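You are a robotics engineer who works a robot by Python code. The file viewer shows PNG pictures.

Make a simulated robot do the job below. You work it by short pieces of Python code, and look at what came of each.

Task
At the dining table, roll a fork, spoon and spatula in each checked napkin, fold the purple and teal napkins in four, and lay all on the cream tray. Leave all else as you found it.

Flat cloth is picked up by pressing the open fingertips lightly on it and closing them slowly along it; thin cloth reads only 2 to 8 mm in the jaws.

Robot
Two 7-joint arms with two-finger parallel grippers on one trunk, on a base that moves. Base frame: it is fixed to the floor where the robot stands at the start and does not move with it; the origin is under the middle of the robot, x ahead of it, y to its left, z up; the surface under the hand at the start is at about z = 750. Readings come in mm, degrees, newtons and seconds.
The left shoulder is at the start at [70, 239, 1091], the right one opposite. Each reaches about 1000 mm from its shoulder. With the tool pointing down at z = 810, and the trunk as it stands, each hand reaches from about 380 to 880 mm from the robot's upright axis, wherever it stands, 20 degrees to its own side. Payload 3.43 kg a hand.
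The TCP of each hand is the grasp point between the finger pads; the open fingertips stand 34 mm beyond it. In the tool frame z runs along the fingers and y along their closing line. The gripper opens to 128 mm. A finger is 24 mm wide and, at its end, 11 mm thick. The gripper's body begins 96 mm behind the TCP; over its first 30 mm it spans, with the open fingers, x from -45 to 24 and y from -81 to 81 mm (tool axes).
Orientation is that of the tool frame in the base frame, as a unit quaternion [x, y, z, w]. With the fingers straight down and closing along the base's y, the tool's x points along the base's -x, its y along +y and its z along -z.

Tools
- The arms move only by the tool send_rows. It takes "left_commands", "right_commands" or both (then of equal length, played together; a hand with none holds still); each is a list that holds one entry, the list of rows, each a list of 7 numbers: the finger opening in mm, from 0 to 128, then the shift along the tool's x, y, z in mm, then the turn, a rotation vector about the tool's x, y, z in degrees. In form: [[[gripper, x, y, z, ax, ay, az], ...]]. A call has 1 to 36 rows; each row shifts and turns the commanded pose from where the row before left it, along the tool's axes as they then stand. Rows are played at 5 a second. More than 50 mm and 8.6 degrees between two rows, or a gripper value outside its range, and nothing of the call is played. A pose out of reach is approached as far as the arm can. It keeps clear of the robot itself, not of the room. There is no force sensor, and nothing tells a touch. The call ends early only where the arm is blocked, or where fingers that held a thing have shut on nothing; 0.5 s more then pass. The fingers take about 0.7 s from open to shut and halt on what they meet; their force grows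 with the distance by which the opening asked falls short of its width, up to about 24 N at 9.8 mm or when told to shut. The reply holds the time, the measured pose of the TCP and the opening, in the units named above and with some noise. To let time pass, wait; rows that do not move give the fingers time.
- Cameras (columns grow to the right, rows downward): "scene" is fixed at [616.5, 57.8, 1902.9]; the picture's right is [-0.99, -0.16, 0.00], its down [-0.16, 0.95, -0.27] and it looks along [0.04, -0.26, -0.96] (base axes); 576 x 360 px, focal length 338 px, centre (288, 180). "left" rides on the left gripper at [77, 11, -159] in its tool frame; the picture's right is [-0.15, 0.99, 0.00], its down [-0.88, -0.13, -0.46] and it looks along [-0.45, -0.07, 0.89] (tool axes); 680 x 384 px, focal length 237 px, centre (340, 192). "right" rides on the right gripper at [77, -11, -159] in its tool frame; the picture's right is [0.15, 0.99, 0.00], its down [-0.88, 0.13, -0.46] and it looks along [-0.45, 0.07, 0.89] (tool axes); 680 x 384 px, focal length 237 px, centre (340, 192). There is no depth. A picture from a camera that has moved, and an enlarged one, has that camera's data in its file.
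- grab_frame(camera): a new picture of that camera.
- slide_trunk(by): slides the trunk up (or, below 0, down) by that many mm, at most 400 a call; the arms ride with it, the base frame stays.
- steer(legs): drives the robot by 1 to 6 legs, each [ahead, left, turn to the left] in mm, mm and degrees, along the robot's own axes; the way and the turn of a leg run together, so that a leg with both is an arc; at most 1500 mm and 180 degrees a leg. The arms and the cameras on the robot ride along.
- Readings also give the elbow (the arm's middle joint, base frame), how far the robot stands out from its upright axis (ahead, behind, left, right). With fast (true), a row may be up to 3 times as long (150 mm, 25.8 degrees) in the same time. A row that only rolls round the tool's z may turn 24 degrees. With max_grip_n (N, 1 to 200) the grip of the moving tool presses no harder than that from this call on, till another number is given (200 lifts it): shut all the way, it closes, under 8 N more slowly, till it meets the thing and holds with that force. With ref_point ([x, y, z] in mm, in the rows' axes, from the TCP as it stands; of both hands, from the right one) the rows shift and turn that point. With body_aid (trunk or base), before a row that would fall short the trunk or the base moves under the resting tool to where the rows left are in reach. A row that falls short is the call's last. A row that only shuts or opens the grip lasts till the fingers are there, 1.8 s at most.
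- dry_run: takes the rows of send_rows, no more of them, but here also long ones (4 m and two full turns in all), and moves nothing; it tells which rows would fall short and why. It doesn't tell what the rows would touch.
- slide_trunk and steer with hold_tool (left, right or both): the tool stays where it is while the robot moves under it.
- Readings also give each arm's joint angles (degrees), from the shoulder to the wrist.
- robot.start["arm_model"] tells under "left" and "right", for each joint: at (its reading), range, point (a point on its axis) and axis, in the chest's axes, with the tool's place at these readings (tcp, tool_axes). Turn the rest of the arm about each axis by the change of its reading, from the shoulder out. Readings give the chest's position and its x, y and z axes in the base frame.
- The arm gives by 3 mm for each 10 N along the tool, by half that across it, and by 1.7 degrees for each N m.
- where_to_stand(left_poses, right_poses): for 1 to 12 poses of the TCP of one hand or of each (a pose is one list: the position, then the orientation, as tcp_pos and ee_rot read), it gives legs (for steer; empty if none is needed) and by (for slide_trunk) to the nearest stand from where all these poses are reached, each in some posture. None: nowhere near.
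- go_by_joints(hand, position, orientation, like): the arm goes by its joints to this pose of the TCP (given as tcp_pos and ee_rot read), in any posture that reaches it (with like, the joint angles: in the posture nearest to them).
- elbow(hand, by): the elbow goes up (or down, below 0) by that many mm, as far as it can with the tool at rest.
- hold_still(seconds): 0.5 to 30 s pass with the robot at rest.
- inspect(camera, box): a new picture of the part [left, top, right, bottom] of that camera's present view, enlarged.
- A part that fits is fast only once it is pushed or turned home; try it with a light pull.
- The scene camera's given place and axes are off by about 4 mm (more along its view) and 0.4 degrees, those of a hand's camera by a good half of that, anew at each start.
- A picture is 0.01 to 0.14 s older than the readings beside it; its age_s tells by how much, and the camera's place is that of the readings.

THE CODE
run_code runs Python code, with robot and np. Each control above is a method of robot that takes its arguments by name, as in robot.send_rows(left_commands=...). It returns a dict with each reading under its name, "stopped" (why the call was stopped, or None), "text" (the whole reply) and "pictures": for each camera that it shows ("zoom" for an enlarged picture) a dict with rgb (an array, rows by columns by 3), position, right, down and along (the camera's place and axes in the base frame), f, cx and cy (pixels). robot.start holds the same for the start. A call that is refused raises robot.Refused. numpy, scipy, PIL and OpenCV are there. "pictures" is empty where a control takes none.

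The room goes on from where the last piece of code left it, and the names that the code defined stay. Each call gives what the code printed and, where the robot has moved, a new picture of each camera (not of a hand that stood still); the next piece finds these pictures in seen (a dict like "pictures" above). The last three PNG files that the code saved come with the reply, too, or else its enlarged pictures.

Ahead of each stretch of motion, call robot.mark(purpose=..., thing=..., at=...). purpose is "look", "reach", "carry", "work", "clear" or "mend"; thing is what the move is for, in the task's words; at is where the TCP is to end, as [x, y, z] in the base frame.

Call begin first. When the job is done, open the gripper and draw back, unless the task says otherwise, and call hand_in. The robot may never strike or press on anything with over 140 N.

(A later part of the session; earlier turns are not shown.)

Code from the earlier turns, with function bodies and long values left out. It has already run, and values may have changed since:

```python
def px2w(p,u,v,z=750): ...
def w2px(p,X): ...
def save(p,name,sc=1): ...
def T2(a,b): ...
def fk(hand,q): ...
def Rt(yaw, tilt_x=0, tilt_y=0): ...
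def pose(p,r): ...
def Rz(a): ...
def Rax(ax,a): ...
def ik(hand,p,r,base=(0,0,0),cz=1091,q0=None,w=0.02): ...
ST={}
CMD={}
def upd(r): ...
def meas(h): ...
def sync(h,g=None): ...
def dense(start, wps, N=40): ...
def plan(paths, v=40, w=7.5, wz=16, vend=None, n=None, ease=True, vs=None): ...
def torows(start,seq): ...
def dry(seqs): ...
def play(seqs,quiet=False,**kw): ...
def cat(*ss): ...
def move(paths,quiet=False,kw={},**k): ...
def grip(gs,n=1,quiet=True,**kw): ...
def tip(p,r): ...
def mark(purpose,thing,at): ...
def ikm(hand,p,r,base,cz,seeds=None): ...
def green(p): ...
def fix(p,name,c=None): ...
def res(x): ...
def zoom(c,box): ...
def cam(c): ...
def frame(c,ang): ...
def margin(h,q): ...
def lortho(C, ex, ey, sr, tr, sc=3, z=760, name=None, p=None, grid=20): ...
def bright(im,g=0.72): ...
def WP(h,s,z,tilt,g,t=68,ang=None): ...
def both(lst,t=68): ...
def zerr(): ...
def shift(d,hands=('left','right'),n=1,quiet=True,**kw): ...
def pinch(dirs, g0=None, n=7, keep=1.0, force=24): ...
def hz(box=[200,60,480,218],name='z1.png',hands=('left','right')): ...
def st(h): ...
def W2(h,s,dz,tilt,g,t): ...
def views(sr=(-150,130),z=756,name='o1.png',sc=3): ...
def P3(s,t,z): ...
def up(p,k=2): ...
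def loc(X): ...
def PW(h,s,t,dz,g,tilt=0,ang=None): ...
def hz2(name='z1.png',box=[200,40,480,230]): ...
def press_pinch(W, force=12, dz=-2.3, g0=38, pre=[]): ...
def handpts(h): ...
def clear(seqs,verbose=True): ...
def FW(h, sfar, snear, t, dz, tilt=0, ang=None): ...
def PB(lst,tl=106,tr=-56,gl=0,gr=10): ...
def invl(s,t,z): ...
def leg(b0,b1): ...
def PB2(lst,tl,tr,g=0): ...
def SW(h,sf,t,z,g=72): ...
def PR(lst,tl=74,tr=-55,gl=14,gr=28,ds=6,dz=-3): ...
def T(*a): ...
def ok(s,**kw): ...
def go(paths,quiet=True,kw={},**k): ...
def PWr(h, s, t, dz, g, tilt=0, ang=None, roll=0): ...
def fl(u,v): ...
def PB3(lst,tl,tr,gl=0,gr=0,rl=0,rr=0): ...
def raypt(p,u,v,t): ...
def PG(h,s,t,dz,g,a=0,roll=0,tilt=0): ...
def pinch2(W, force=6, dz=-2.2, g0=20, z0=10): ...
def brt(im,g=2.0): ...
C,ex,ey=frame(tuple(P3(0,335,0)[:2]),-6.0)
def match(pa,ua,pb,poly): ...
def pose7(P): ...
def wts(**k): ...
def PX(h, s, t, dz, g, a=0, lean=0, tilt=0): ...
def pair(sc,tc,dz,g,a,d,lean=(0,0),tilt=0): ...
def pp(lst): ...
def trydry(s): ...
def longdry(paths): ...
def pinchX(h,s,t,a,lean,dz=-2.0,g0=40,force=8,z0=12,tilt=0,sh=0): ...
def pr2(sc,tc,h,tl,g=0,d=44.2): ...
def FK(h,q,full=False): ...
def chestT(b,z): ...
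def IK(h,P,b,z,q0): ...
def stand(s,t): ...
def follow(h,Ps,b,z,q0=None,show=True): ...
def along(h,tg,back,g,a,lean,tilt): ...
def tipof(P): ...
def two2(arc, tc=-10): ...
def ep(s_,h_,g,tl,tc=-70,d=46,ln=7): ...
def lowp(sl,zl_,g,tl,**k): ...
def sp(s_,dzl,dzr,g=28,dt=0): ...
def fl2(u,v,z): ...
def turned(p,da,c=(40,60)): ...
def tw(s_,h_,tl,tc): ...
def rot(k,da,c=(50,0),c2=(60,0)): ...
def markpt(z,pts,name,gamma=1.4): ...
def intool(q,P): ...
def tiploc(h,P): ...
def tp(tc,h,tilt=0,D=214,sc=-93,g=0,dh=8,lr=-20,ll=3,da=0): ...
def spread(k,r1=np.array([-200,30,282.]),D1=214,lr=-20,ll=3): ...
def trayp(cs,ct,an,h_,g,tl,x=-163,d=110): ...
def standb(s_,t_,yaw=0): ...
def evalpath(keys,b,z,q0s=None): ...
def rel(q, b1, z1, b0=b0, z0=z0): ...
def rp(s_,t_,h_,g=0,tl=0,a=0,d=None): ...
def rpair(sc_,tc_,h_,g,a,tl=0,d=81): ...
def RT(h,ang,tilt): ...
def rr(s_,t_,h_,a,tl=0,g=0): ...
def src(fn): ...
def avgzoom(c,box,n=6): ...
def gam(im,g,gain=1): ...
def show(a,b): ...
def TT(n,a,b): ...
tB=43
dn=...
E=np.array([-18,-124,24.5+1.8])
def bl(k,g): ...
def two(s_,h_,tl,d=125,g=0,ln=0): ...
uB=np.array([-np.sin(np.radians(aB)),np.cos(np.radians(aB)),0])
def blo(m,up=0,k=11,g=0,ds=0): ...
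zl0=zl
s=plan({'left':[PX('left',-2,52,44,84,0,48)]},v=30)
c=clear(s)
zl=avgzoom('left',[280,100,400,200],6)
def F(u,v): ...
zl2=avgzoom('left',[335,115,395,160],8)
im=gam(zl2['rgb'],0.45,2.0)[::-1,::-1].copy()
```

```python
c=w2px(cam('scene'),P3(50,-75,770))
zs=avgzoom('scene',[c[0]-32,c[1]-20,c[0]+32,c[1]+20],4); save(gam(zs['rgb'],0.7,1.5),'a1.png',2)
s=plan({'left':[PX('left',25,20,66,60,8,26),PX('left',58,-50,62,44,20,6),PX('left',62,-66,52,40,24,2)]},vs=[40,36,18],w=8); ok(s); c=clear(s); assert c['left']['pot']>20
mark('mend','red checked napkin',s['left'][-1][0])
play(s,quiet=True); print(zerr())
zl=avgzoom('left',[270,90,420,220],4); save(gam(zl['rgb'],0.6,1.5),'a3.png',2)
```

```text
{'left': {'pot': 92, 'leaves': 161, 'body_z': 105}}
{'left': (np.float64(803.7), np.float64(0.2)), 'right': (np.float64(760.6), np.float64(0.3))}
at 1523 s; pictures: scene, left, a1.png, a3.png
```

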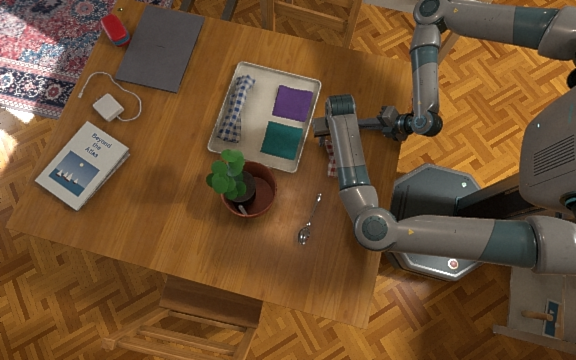

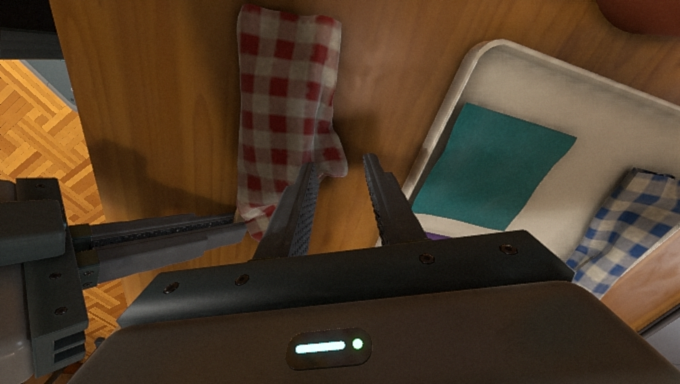

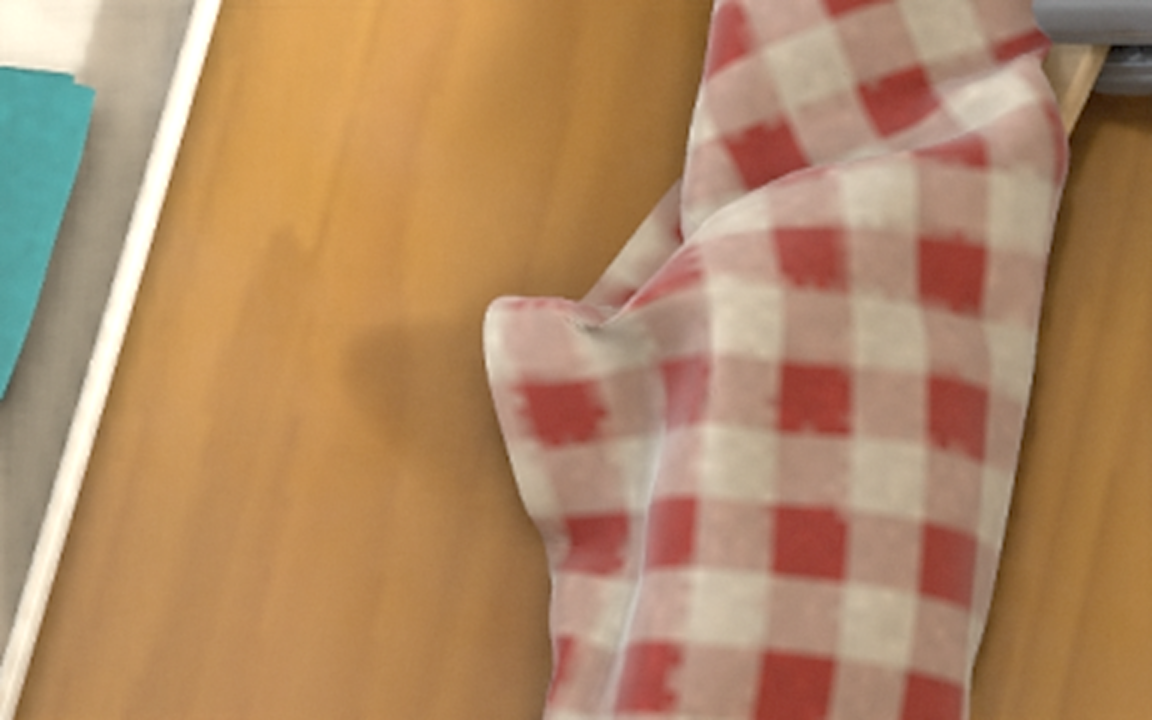

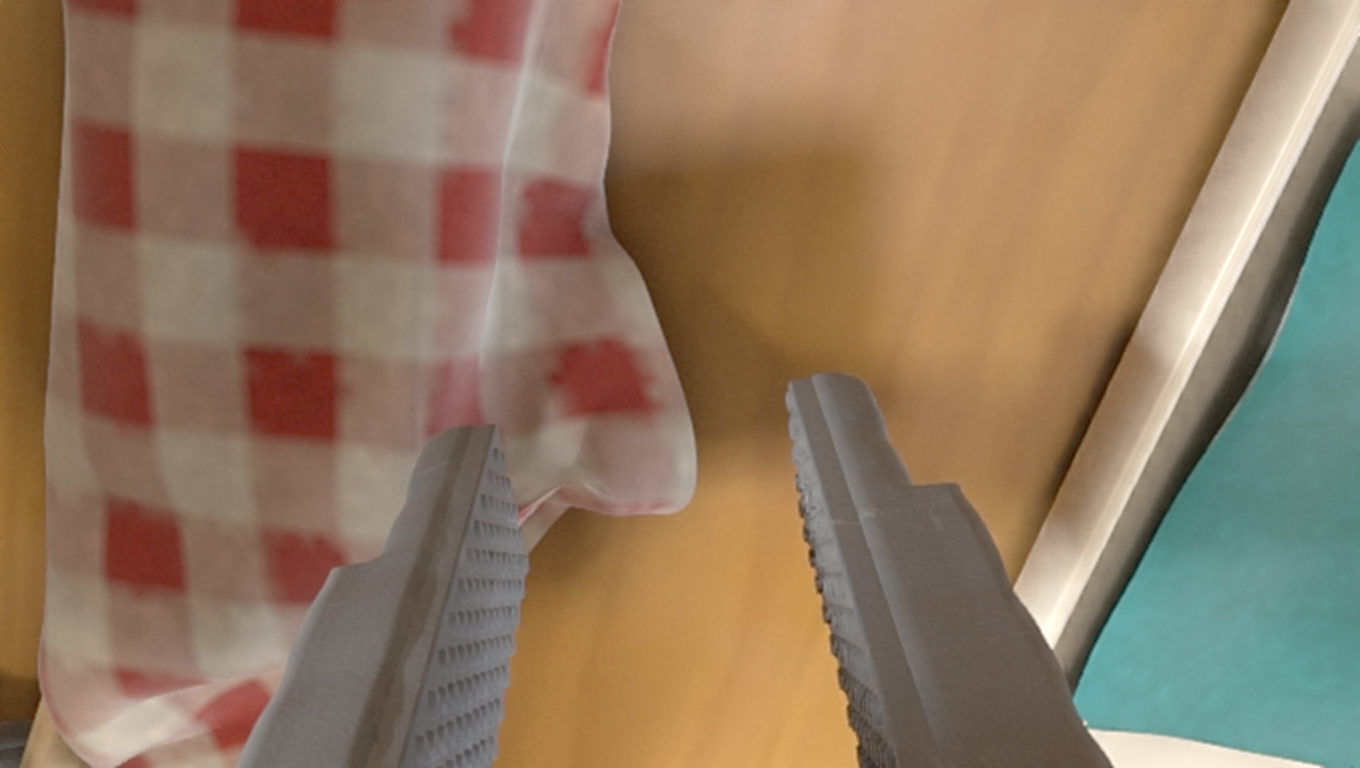

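```python
def TL(n,a,b): 
    print(n,end=' '); return T((zs,a[0]/2,a[1]/2),(zl,b[0]/2,b[1]/2))
TL('apex',(495,303),(685,507)); TL('red sq',(563,412),(603,378)); TL('valley',(588,328),(565,485)); TL('red sq2',(595,543),(555,218)); TL('top sq',(815,400),(292,395)); TL('top far sq',(672,535),(470,215)); TL('edge',(512,470),(640,280))
```

```text
apex [ 70.  -74.3  45.8] [0.2 0.2]
red sq [ 52.2 -58.4  40.8] [0.9 0.9]
valley [ 51.1 -73.8  48.2] [0.9 0.9]
red sq2 [ 39.1 -45.4   8.8] [0.8 0.8]
top sq [  3.  -85.2  14.2] [0.8 0.8]
top far sq [ 25.8 -45.4  22.5] [1.2 1.2]
edge [ 56.9 -49.5  21.9] [1.8 1.8]
at 1523 s; pictures: none, as the robot has not moved
```

```python
s=plan({'left':[PX('left',60,-67,30,34,22,0),PX('left',59,-67,10,32,22,0),PX('left',59,-67,2,32,22,0)]},vs=[16,12,6]); ok(s)
s2={'left':[PX('left',59-(32-max(g,4))/2*0.6*0.93,-67-(32-max(g,4))/2*0.6*0.37,2,g,22,0) for g in (26,20,14,8,0,0)]}
mark('mend','red checked napkin',s['left'][-1][0])
play(cat(s,s2),quiet=True,max_grip_n=12); print(zerr(),ST['left_opening'],ST['right_opening'],loc(tipof(CMD['left'])))
zl=avgzoom('left',[220,20,460,260],3); save(gam(zl['rgb'],0.6,1.5),'a3.png',2)
zr=avgzoom('right',[220,110,420,262],3); save(gam(zr['rgb'],0.55,1.6),'a2.png',2)
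```

```text
{'left': (np.float64(756.0), np.float64(2.5)), 'right': (np.float64(760.6), np.float64(0.3))} 1.7 5.0 [ 51.2 -70.1   3.5]
at 1527 s; pictures: scene, left, a3.png, a2.png
```

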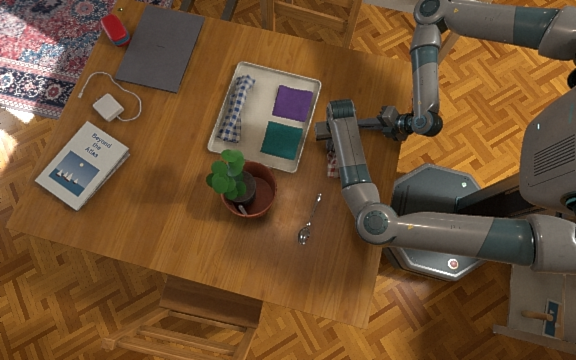

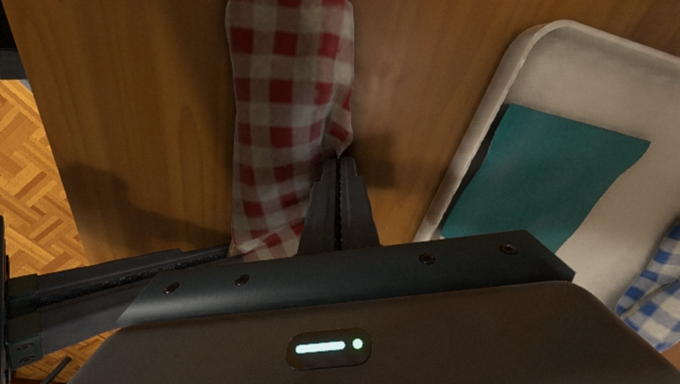

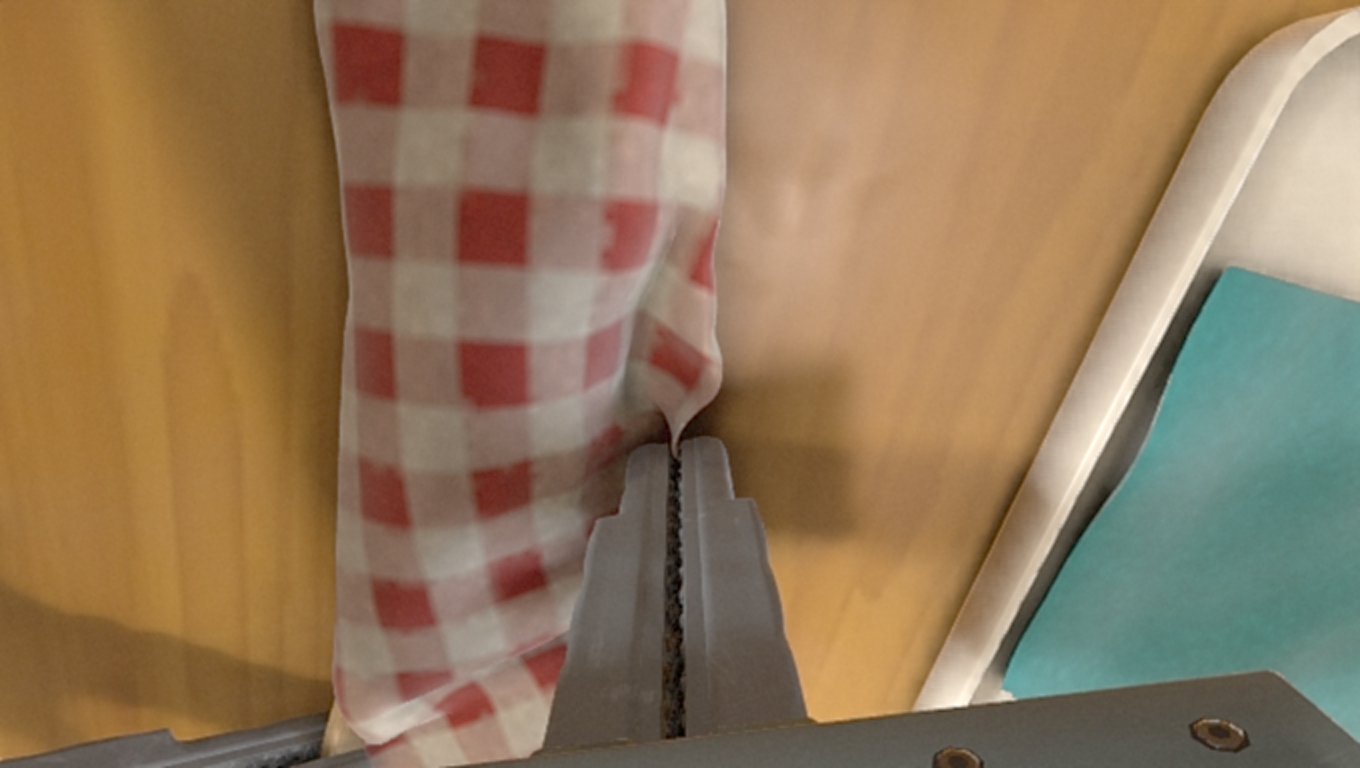

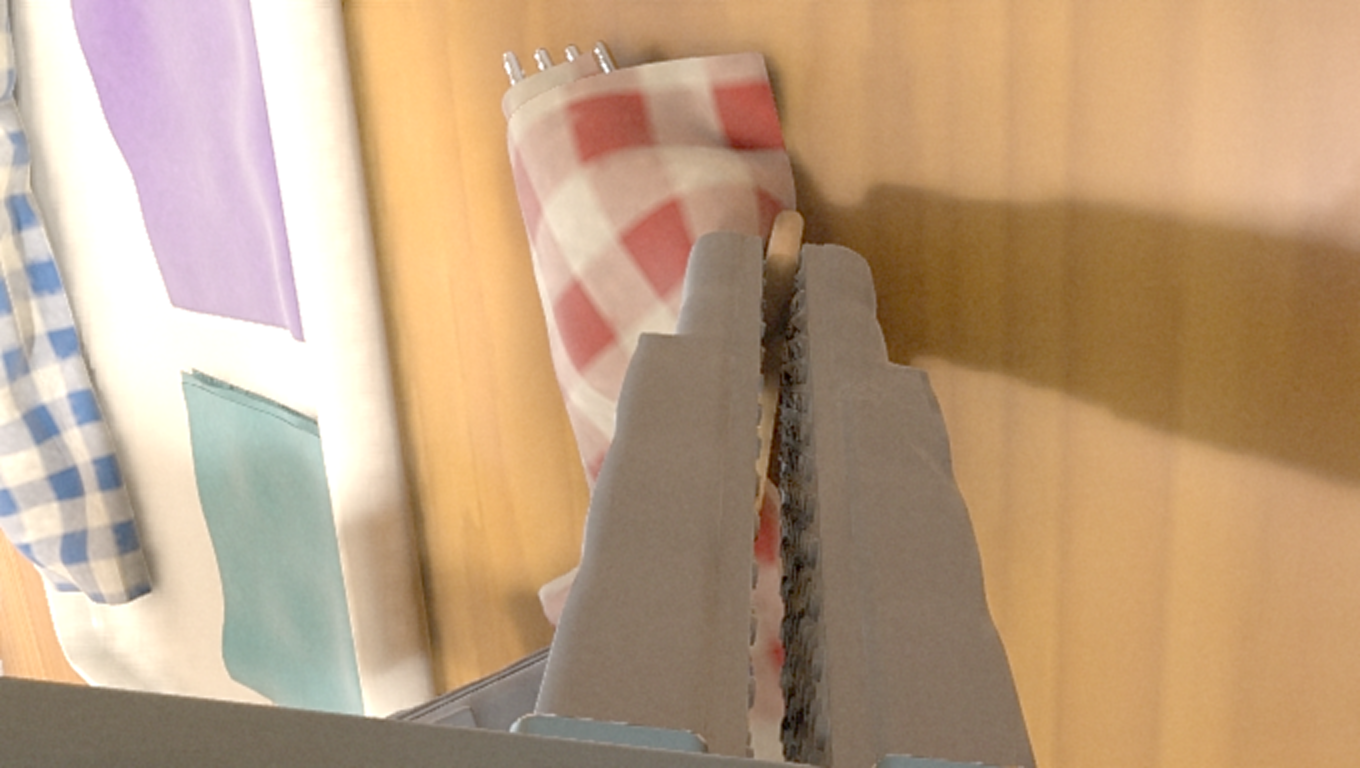

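```python
p0=E+dn*11-uB*55+np.array([-5,0,3]); print(p0)
def sp(ds,dt,dh,a,tl=tB,g=0): return PX('right',p0[0]+ds,p0[1]+dt,p0[2]+dh,g,a,0,tl)
s=plan({'right':[sp(-14,-8,1,-26),sp(-38,-54,2,-28)]},vs=[6,9]); ok(s)
mark('mend','spatula',s['right'][-1][0])
play(s,quiet=True); print(zerr(),ST['left_opening'],ST['right_opening'])
zl=avgzoom('left',[140,60,420,275],3); save(gam(zl['rgb'],0.6,1.5),'a3.png',2)
zr=avgzoom('right',[220,110,420,262],3); save(gam(zr['rgb'],0.55,1.6),'a2.png',2)
lortho(C,ex,ey,(-130,110),(-300,60),sc=3,z=765,name='a1.png')
```

```text
[ -29.50787409 -179.12646649   21.25510928]
{'left': (np.float64(755.9), np.float64(2.4)), 'right': (np.float64(762.9), np.float64(0.6))} 2.3 4.6
at 1531 s; pictures: scene, right, a3.png, a2.png, a1.png
```

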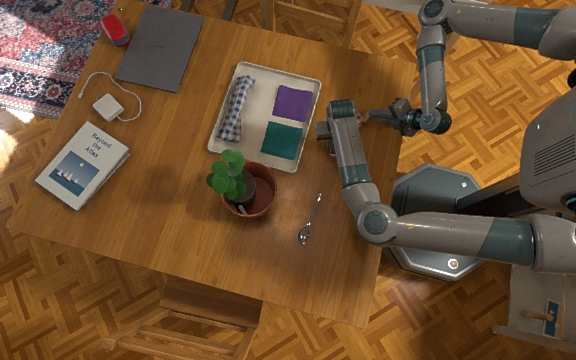

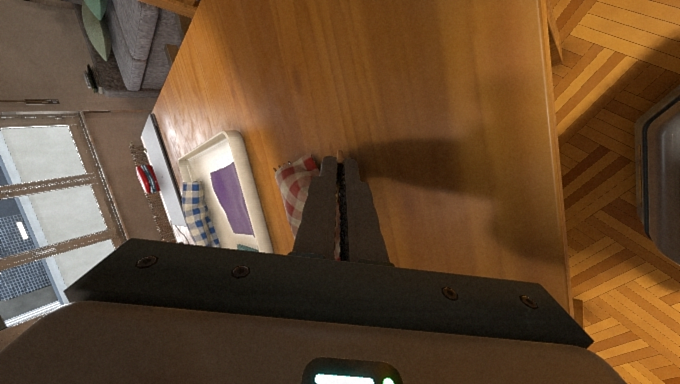

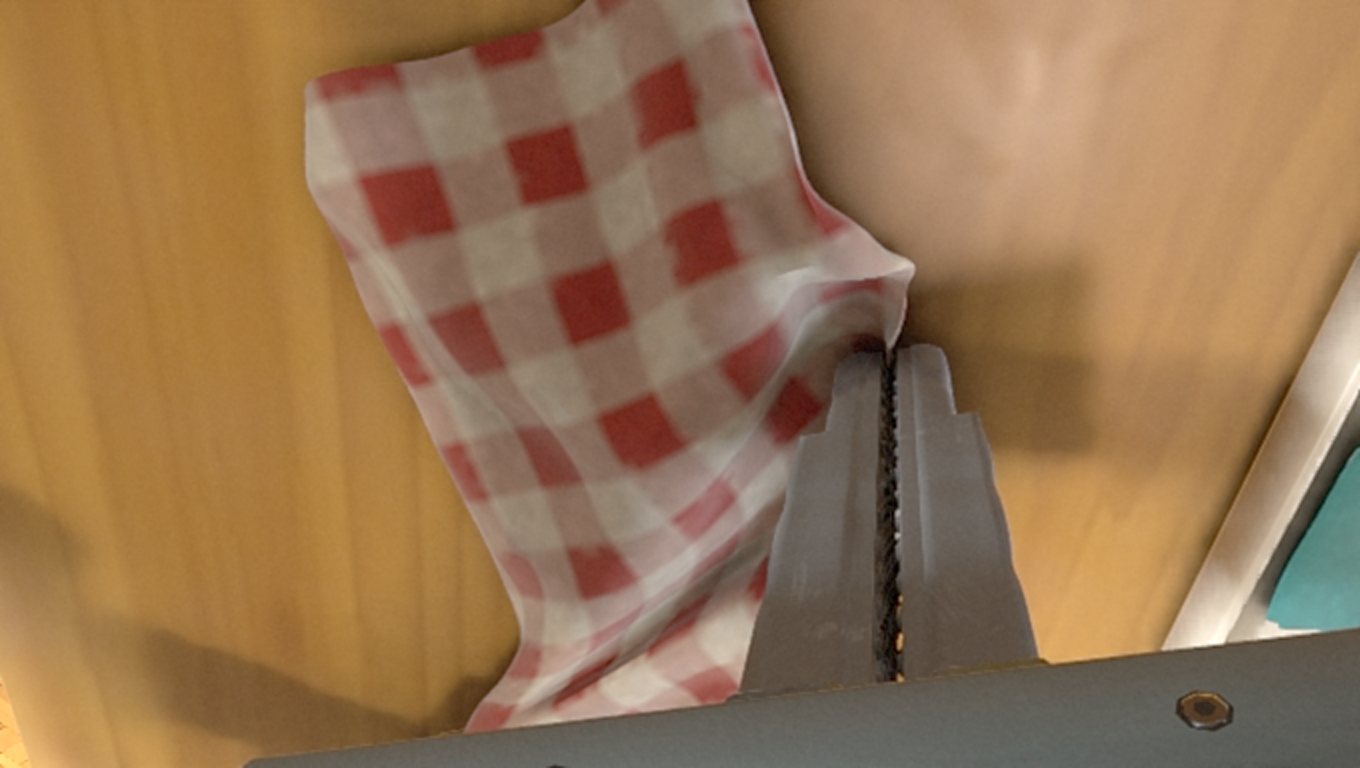

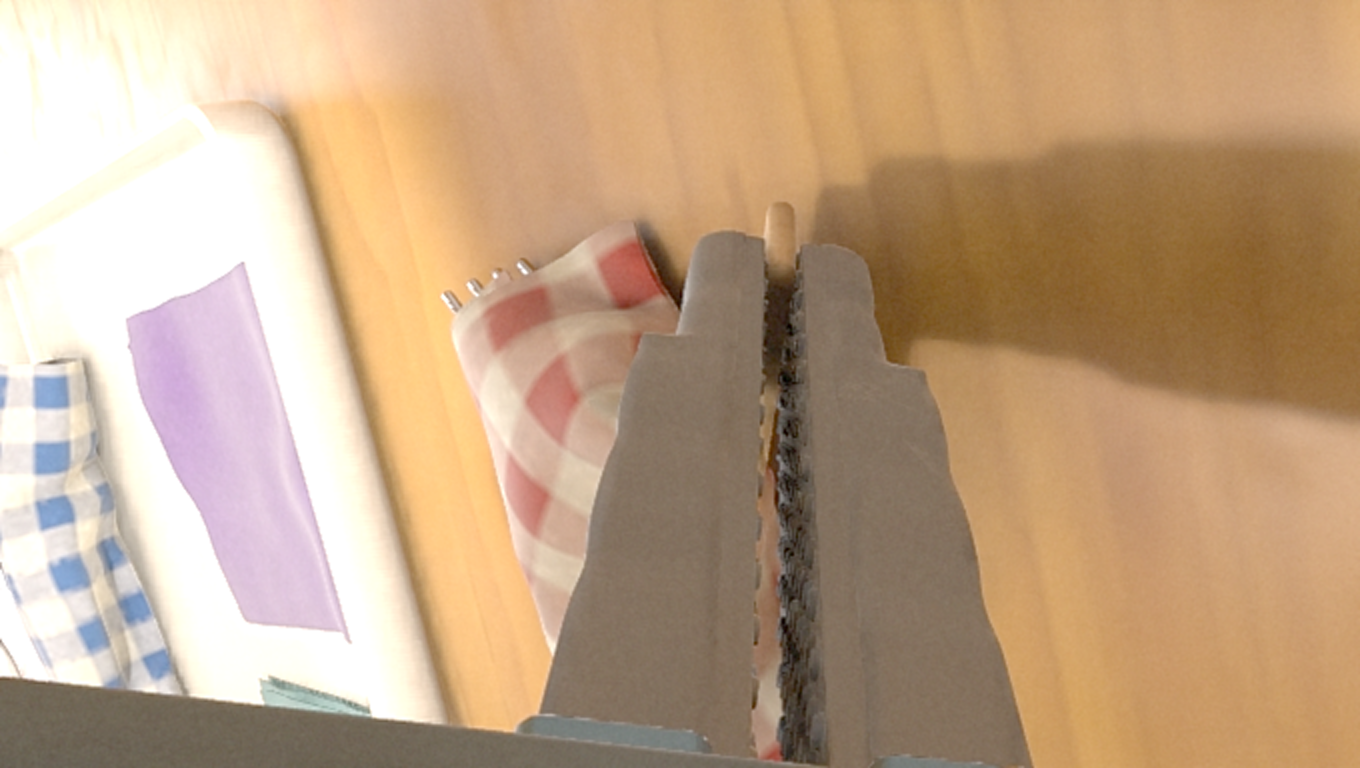

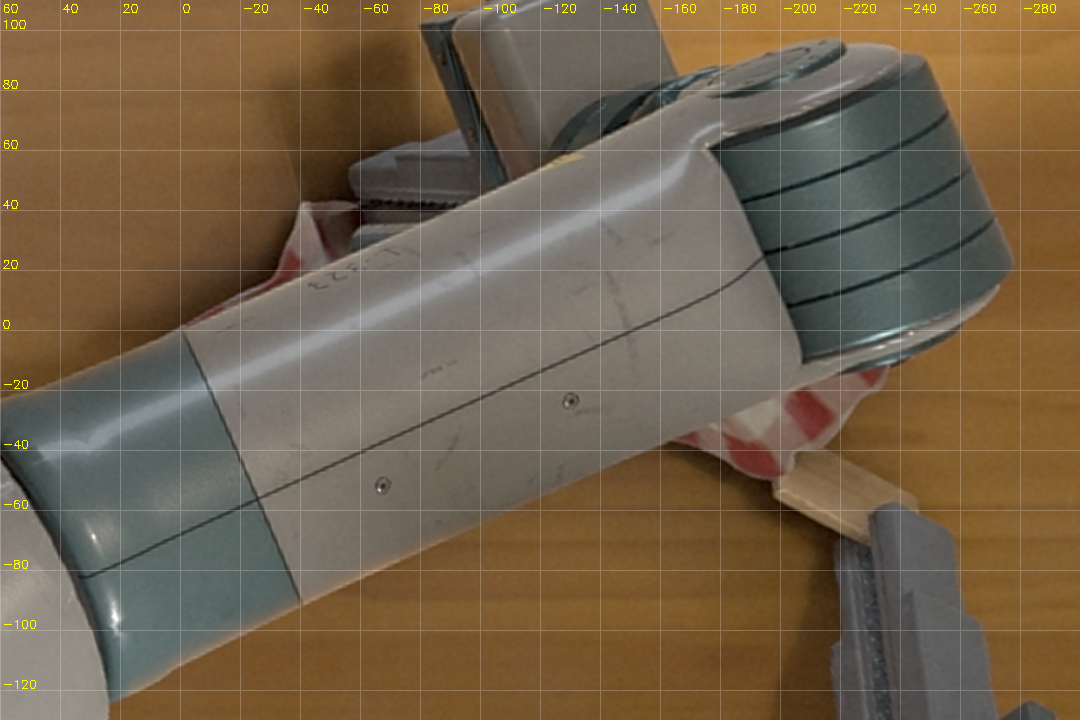

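```python
def defl():
    for h in ('left','right'):
        p,r_=meas(h); d=p-CMD[h][0]; print(h,'defl s,t,z',np.round([d@ex,d@ey,d[2]],1),'rot',np.degrees((r_*CMD[h][1].inv()).as_rotvec()).round(2))
defl()
c=w2px(cam('scene'),P3(-45,-200,770))
zs=avgzoom('scene',[c[0]-24,c[1]-15,c[0]+24,c[1]+15],4); save(gam(zs['rgb'],0.7,1.5),'a1.png',2)
zr=avgzoom('right',[315,180,375,265],6); save(gam(zr['rgb'],0.5,2),'a2.png',2)
```

```text
left defl s,t,z [-2.1 -4.7  2.4] rot [-0.41  0.6  -0.31]
right defl s,t,z [ 1.3 -0.2  0.6] rot [ 0.32 -0.37  0.4 ]
at 1531 s; pictures: a1.png, a2.png
```

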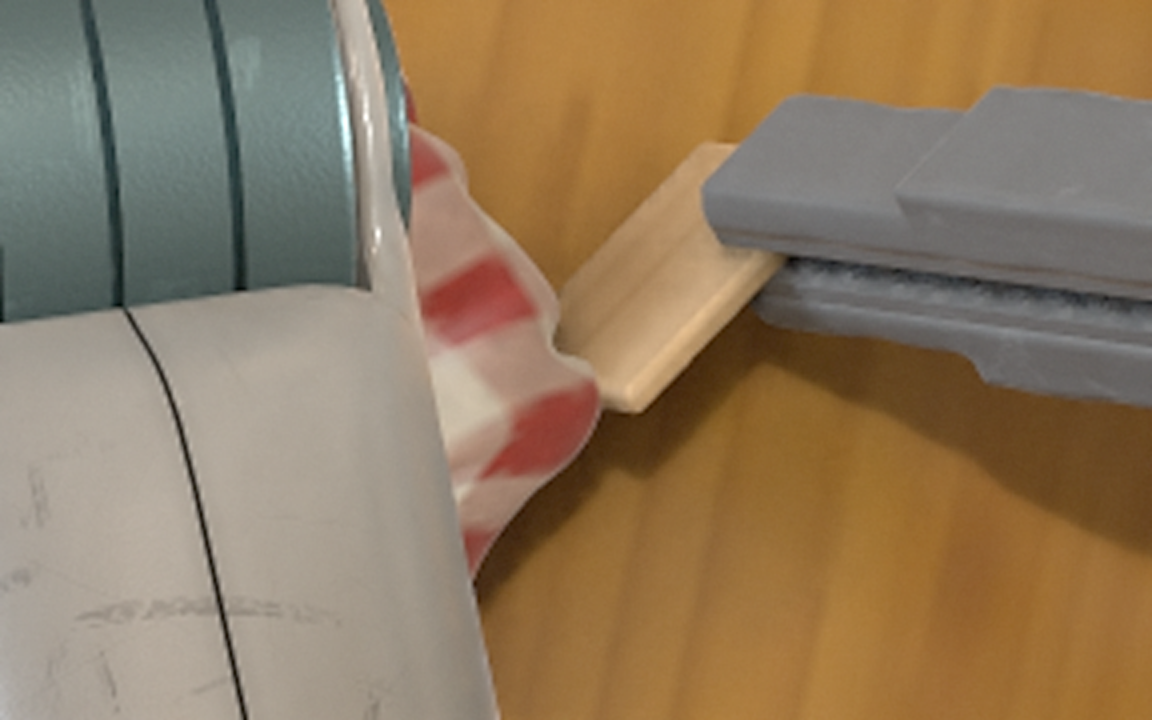

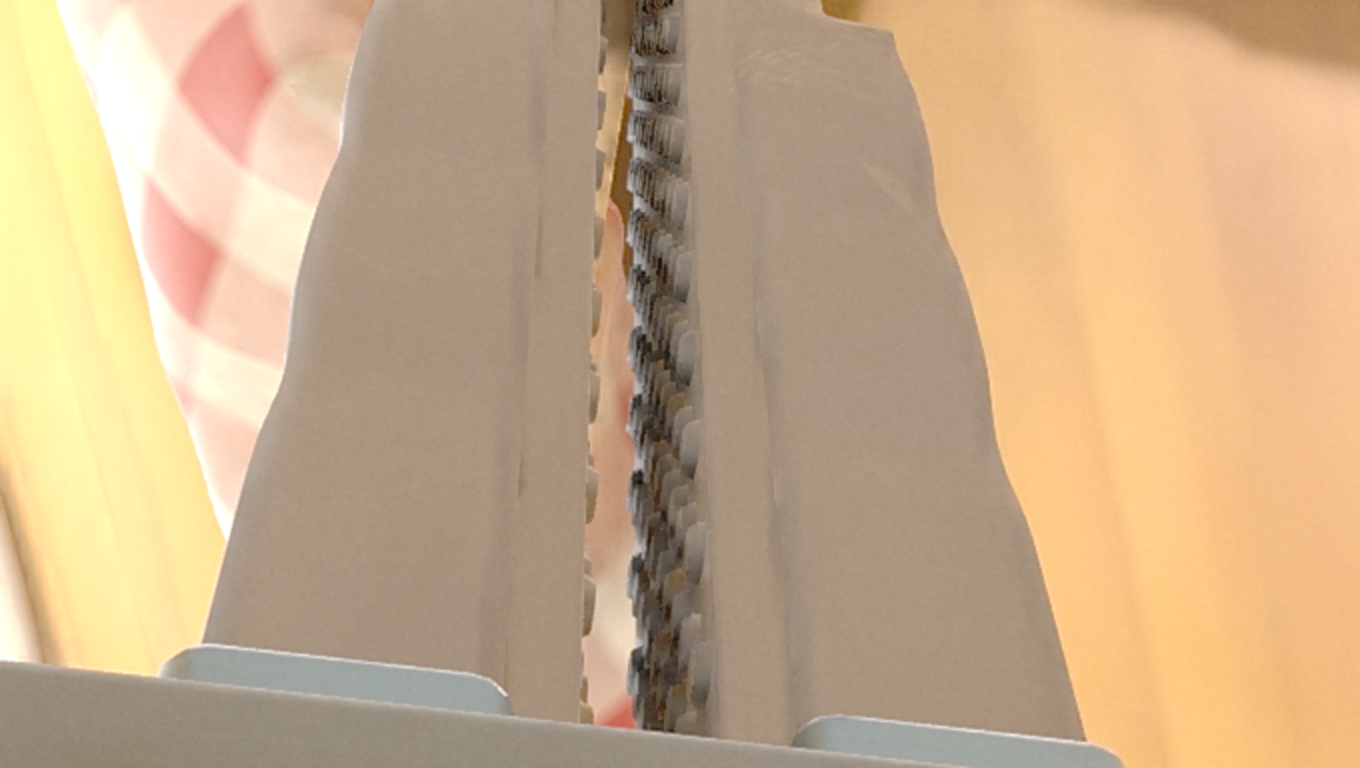

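```python
s=plan({'left':[PX('left',49,-75,20,0,22,0),PX('left',42,-84,73,0,18,0),PX('left',21,-110,128,0,12,0),PX('left',-6,-143,156,0,8,0)]},vs=[8,16,18,14]); ok(s); c=clear(s)
mark('mend','red checked napkin',s['left'][-1][0])
play(s,quiet=True); print(ST['left_opening'],ST['right_opening']); defl()
zl=avgzoom('left',[200,40,460,262],3); save(gam(zl['rgb'],0.6,1.5),'a3.png',2)
zr=avgzoom('right',[160,110,420,262],3); save(gam(zr['rgb'],0.55,1.6),'a2.png',2)
lortho(C,ex,ey,(-130,110),(-300,60),sc=3,z=765,name='a1.png')
```

```text
{'left': {'pot': 153, 'leaves': 189, 'body_z': 138}}
2.0 4.3
left defl s,t,z [-0.  -1.9 -0.4] rot [0.32 0.01 0.11]
right defl s,t,z [-0.1 -2.7 -0. ] rot [ 0.11 -0.26 -0.13]
at 1535 s; pictures: scene, left, a3.png, a2.png, a1.png
```

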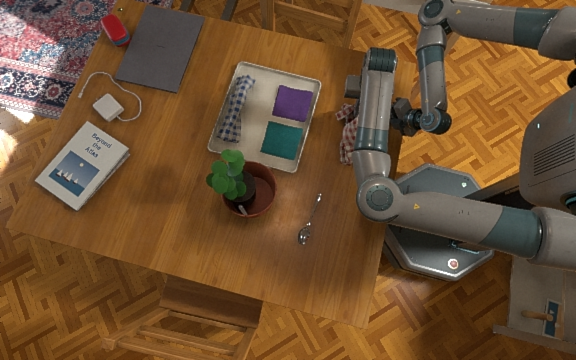

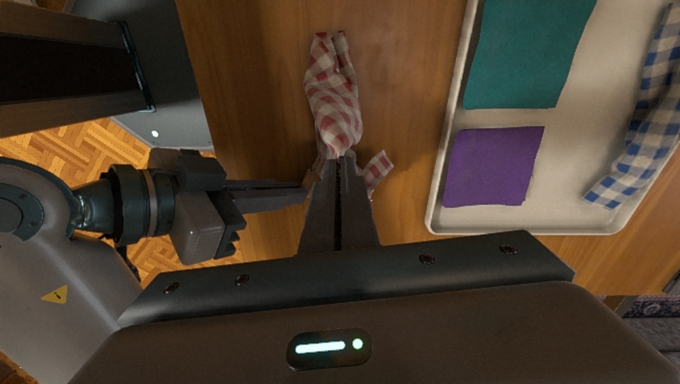

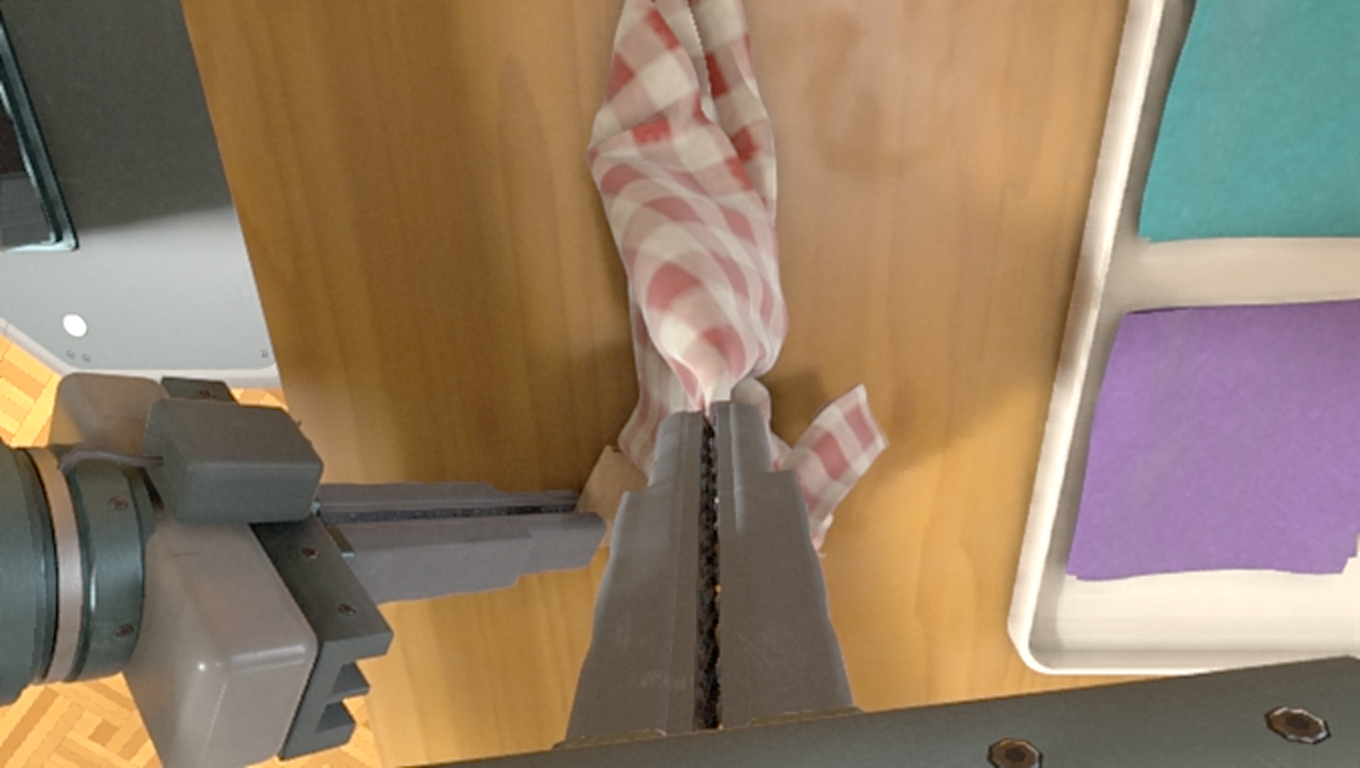

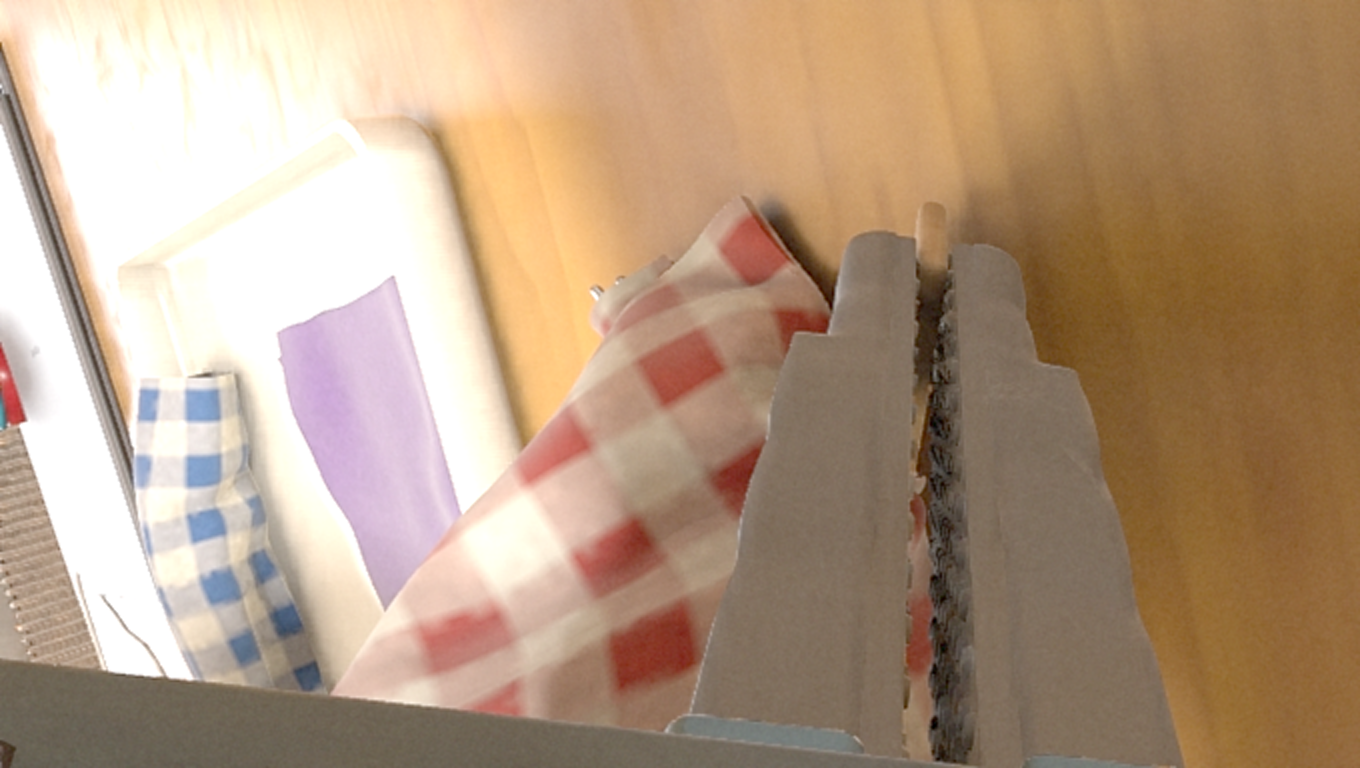

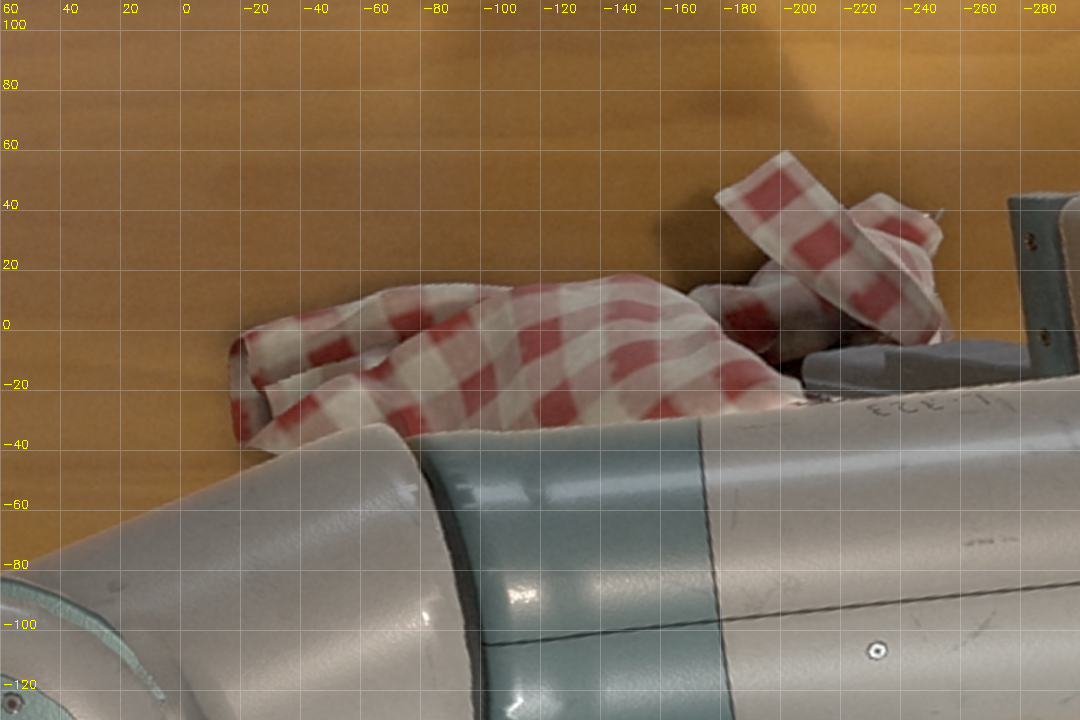

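```python
s=plan({'right':[sp(-55,-86,2,-28)]},v=8); ok(s)
mark('mend','spatula',s['right'][-1][0])
play(s,quiet=True); print(ST['left_opening'],ST['right_opening']); defl()
zl=avgzoom('left',[250,130,400,240],3); save(gam(zl['rgb'],0.6,1.5),'a3.png',2)
zr=avgzoom('right',[160,110,420,262],3); save(gam(zr['rgb'],0.55,1.6),'a2.png',2)
```

```text
2.0 4.6
left defl s,t,z [-0.1 -2.3 -1.1] rot [0.24 0.09 0.11]
right defl s,t,z [ 0.5 -1.4  0.9] rot [ 0.31 -0.4  -0.04]
at 1539 s; pictures: scene, right, a3.png, a2.png
```

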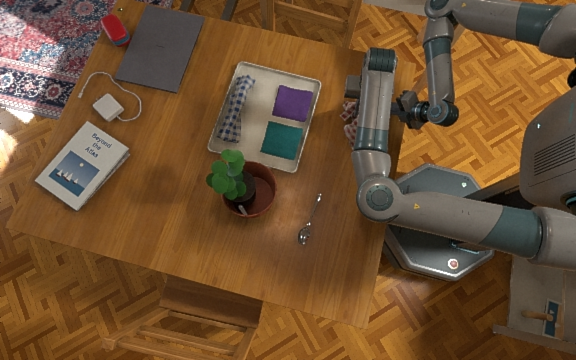

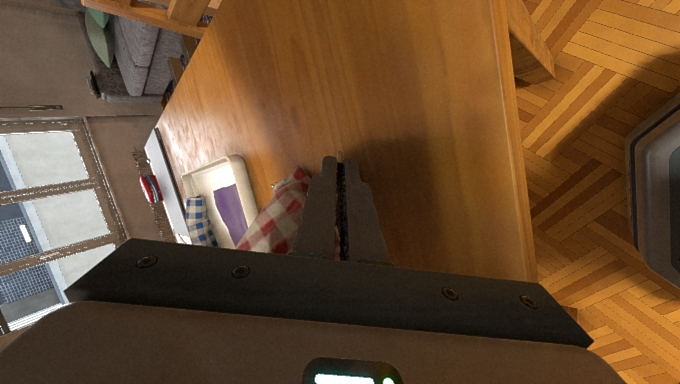

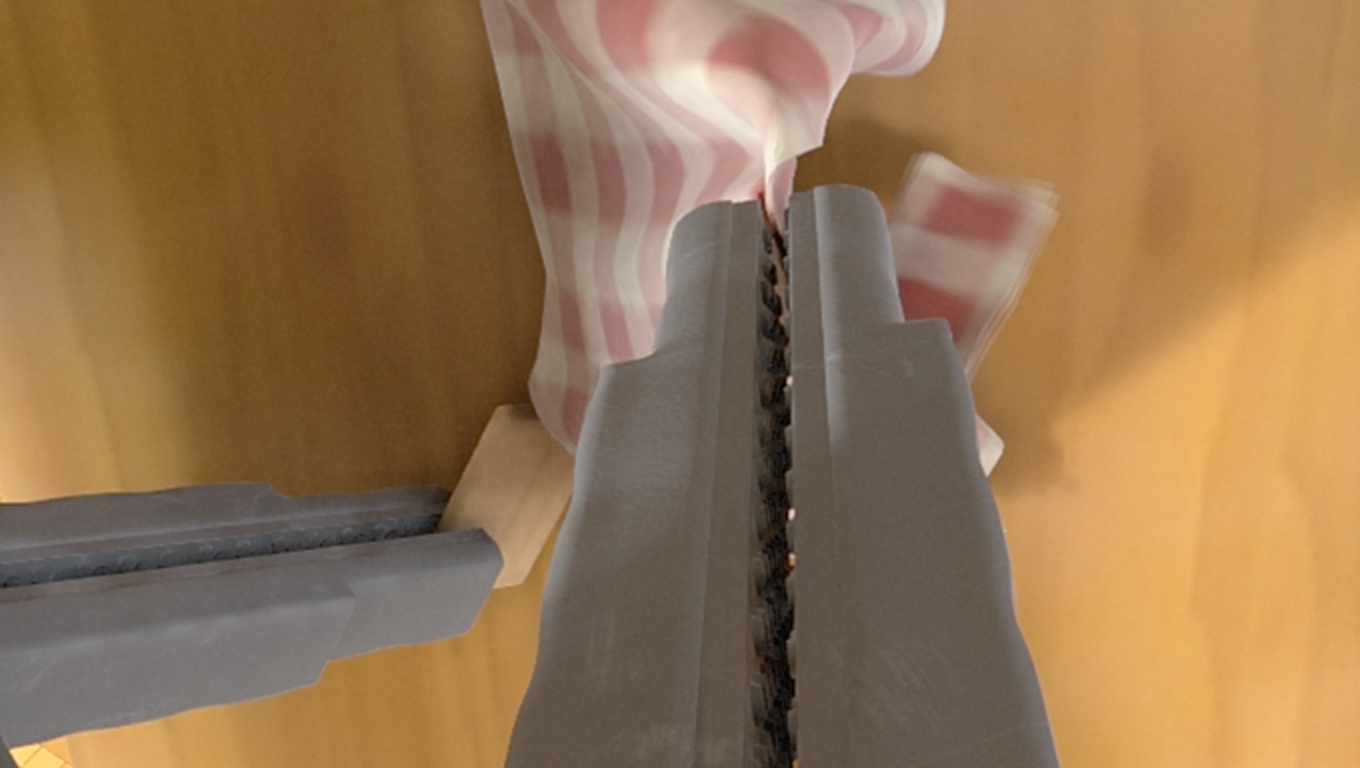

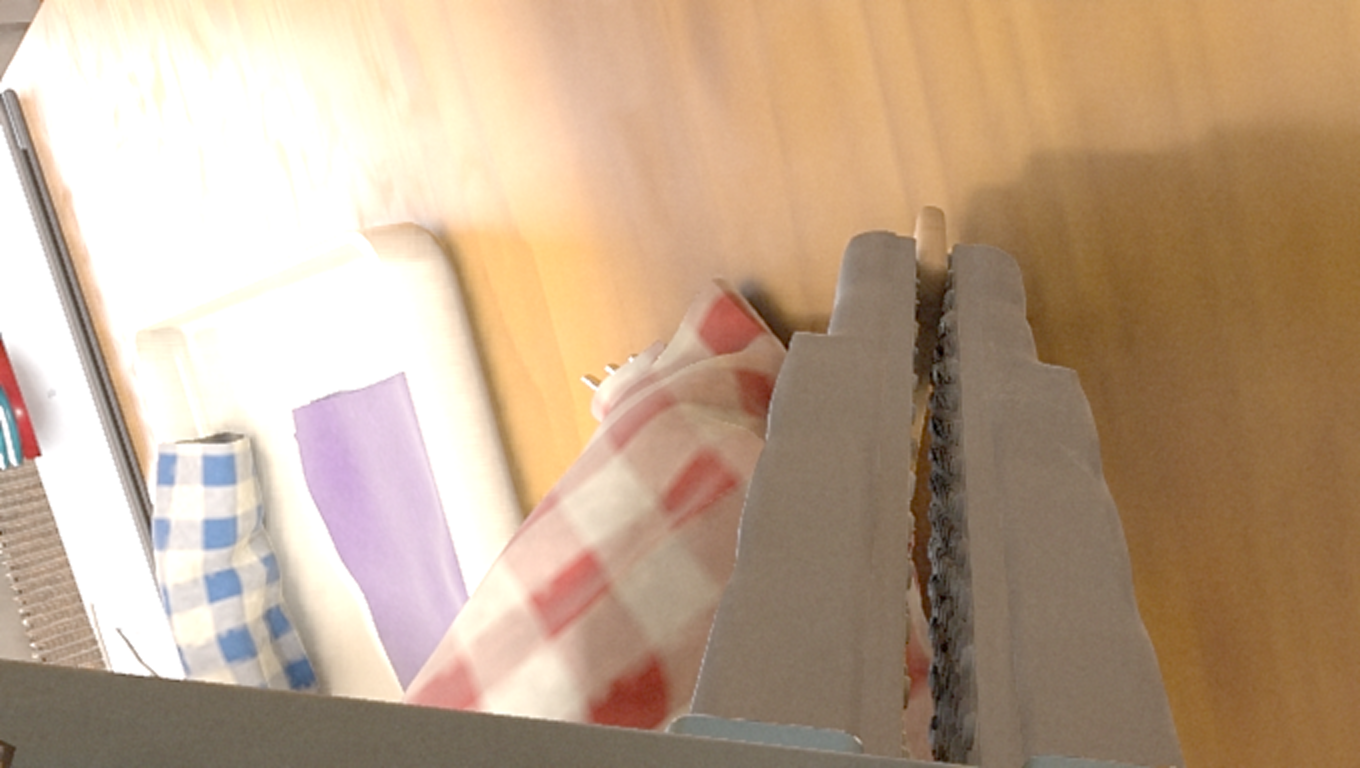

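```python
nB=np.array([0.68*0.985,-0.68*0.174,0.733]); SL=np.array([-70,-190,22.])
def lp(d): q=SL+nB*d; return PX('left',q[0],q[1],q[2]-1.5,0,0,0)
s=plan({'left':[PX('left',15,-175,146,0,4,0),lp(164)],'right':[sp(-52,-68,2,-19),sp(-50,-53,2,-10)]},vs=[14,12]); ok(s); c=clear(s)
mark('mend','spatula',s['left'][-1][0])
play(s,quiet=True,max_grip_n=24); print(ST['left_opening'],ST['right_opening']); defl()
def dv(h): p,r_=meas(h); d=p-CMD[h][0]; return np.array([d@ex,d@ey,d[2]])
base=(dv('right')-dv('left'))@nB; prev=0
for d_ in (171,177,182,187):
    play(ok(plan({'left':[lp(d_)]},n=1)),quiet=True)
    f=(dv('right')-dv('left'))@nB-base; print(d_,round(f,1),ST['left_opening'],ST['right_opening'])
    if f>6 or (prev>1.2 and f<prev-0.8): break
    prev=f
zl=avgzoom('left',[190,60,420,250],3); save(gam(zl['rgb'],0.6,1.5),'a3.png',2)
zr=avgzoom('right',[160,110,420,262],3); save(gam(zr['rgb'],0.55,1.6),'a2.png',2)
```

```text
{'left': {'pot': 299, 'leaves': 284, 'body_z': 272}, 'right': {'pot': 433, 'leaves': 459, 'body_z': 59}}
1.7 4.0
left defl s,t,z [-1.7 -1.5 -2.6] rot [ 0.43  0.38 -0.16]
right defl s,t,z [ 2.3 -3.   1.9] rot [ 0.45 -0.8  -0.74]
171 2.4 2.0 4.3
177 3.9 1.7 4.6
182 2.9 1.7 5.9
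at 1548 s; pictures: scene, right, left, a3.png, a2.png
```

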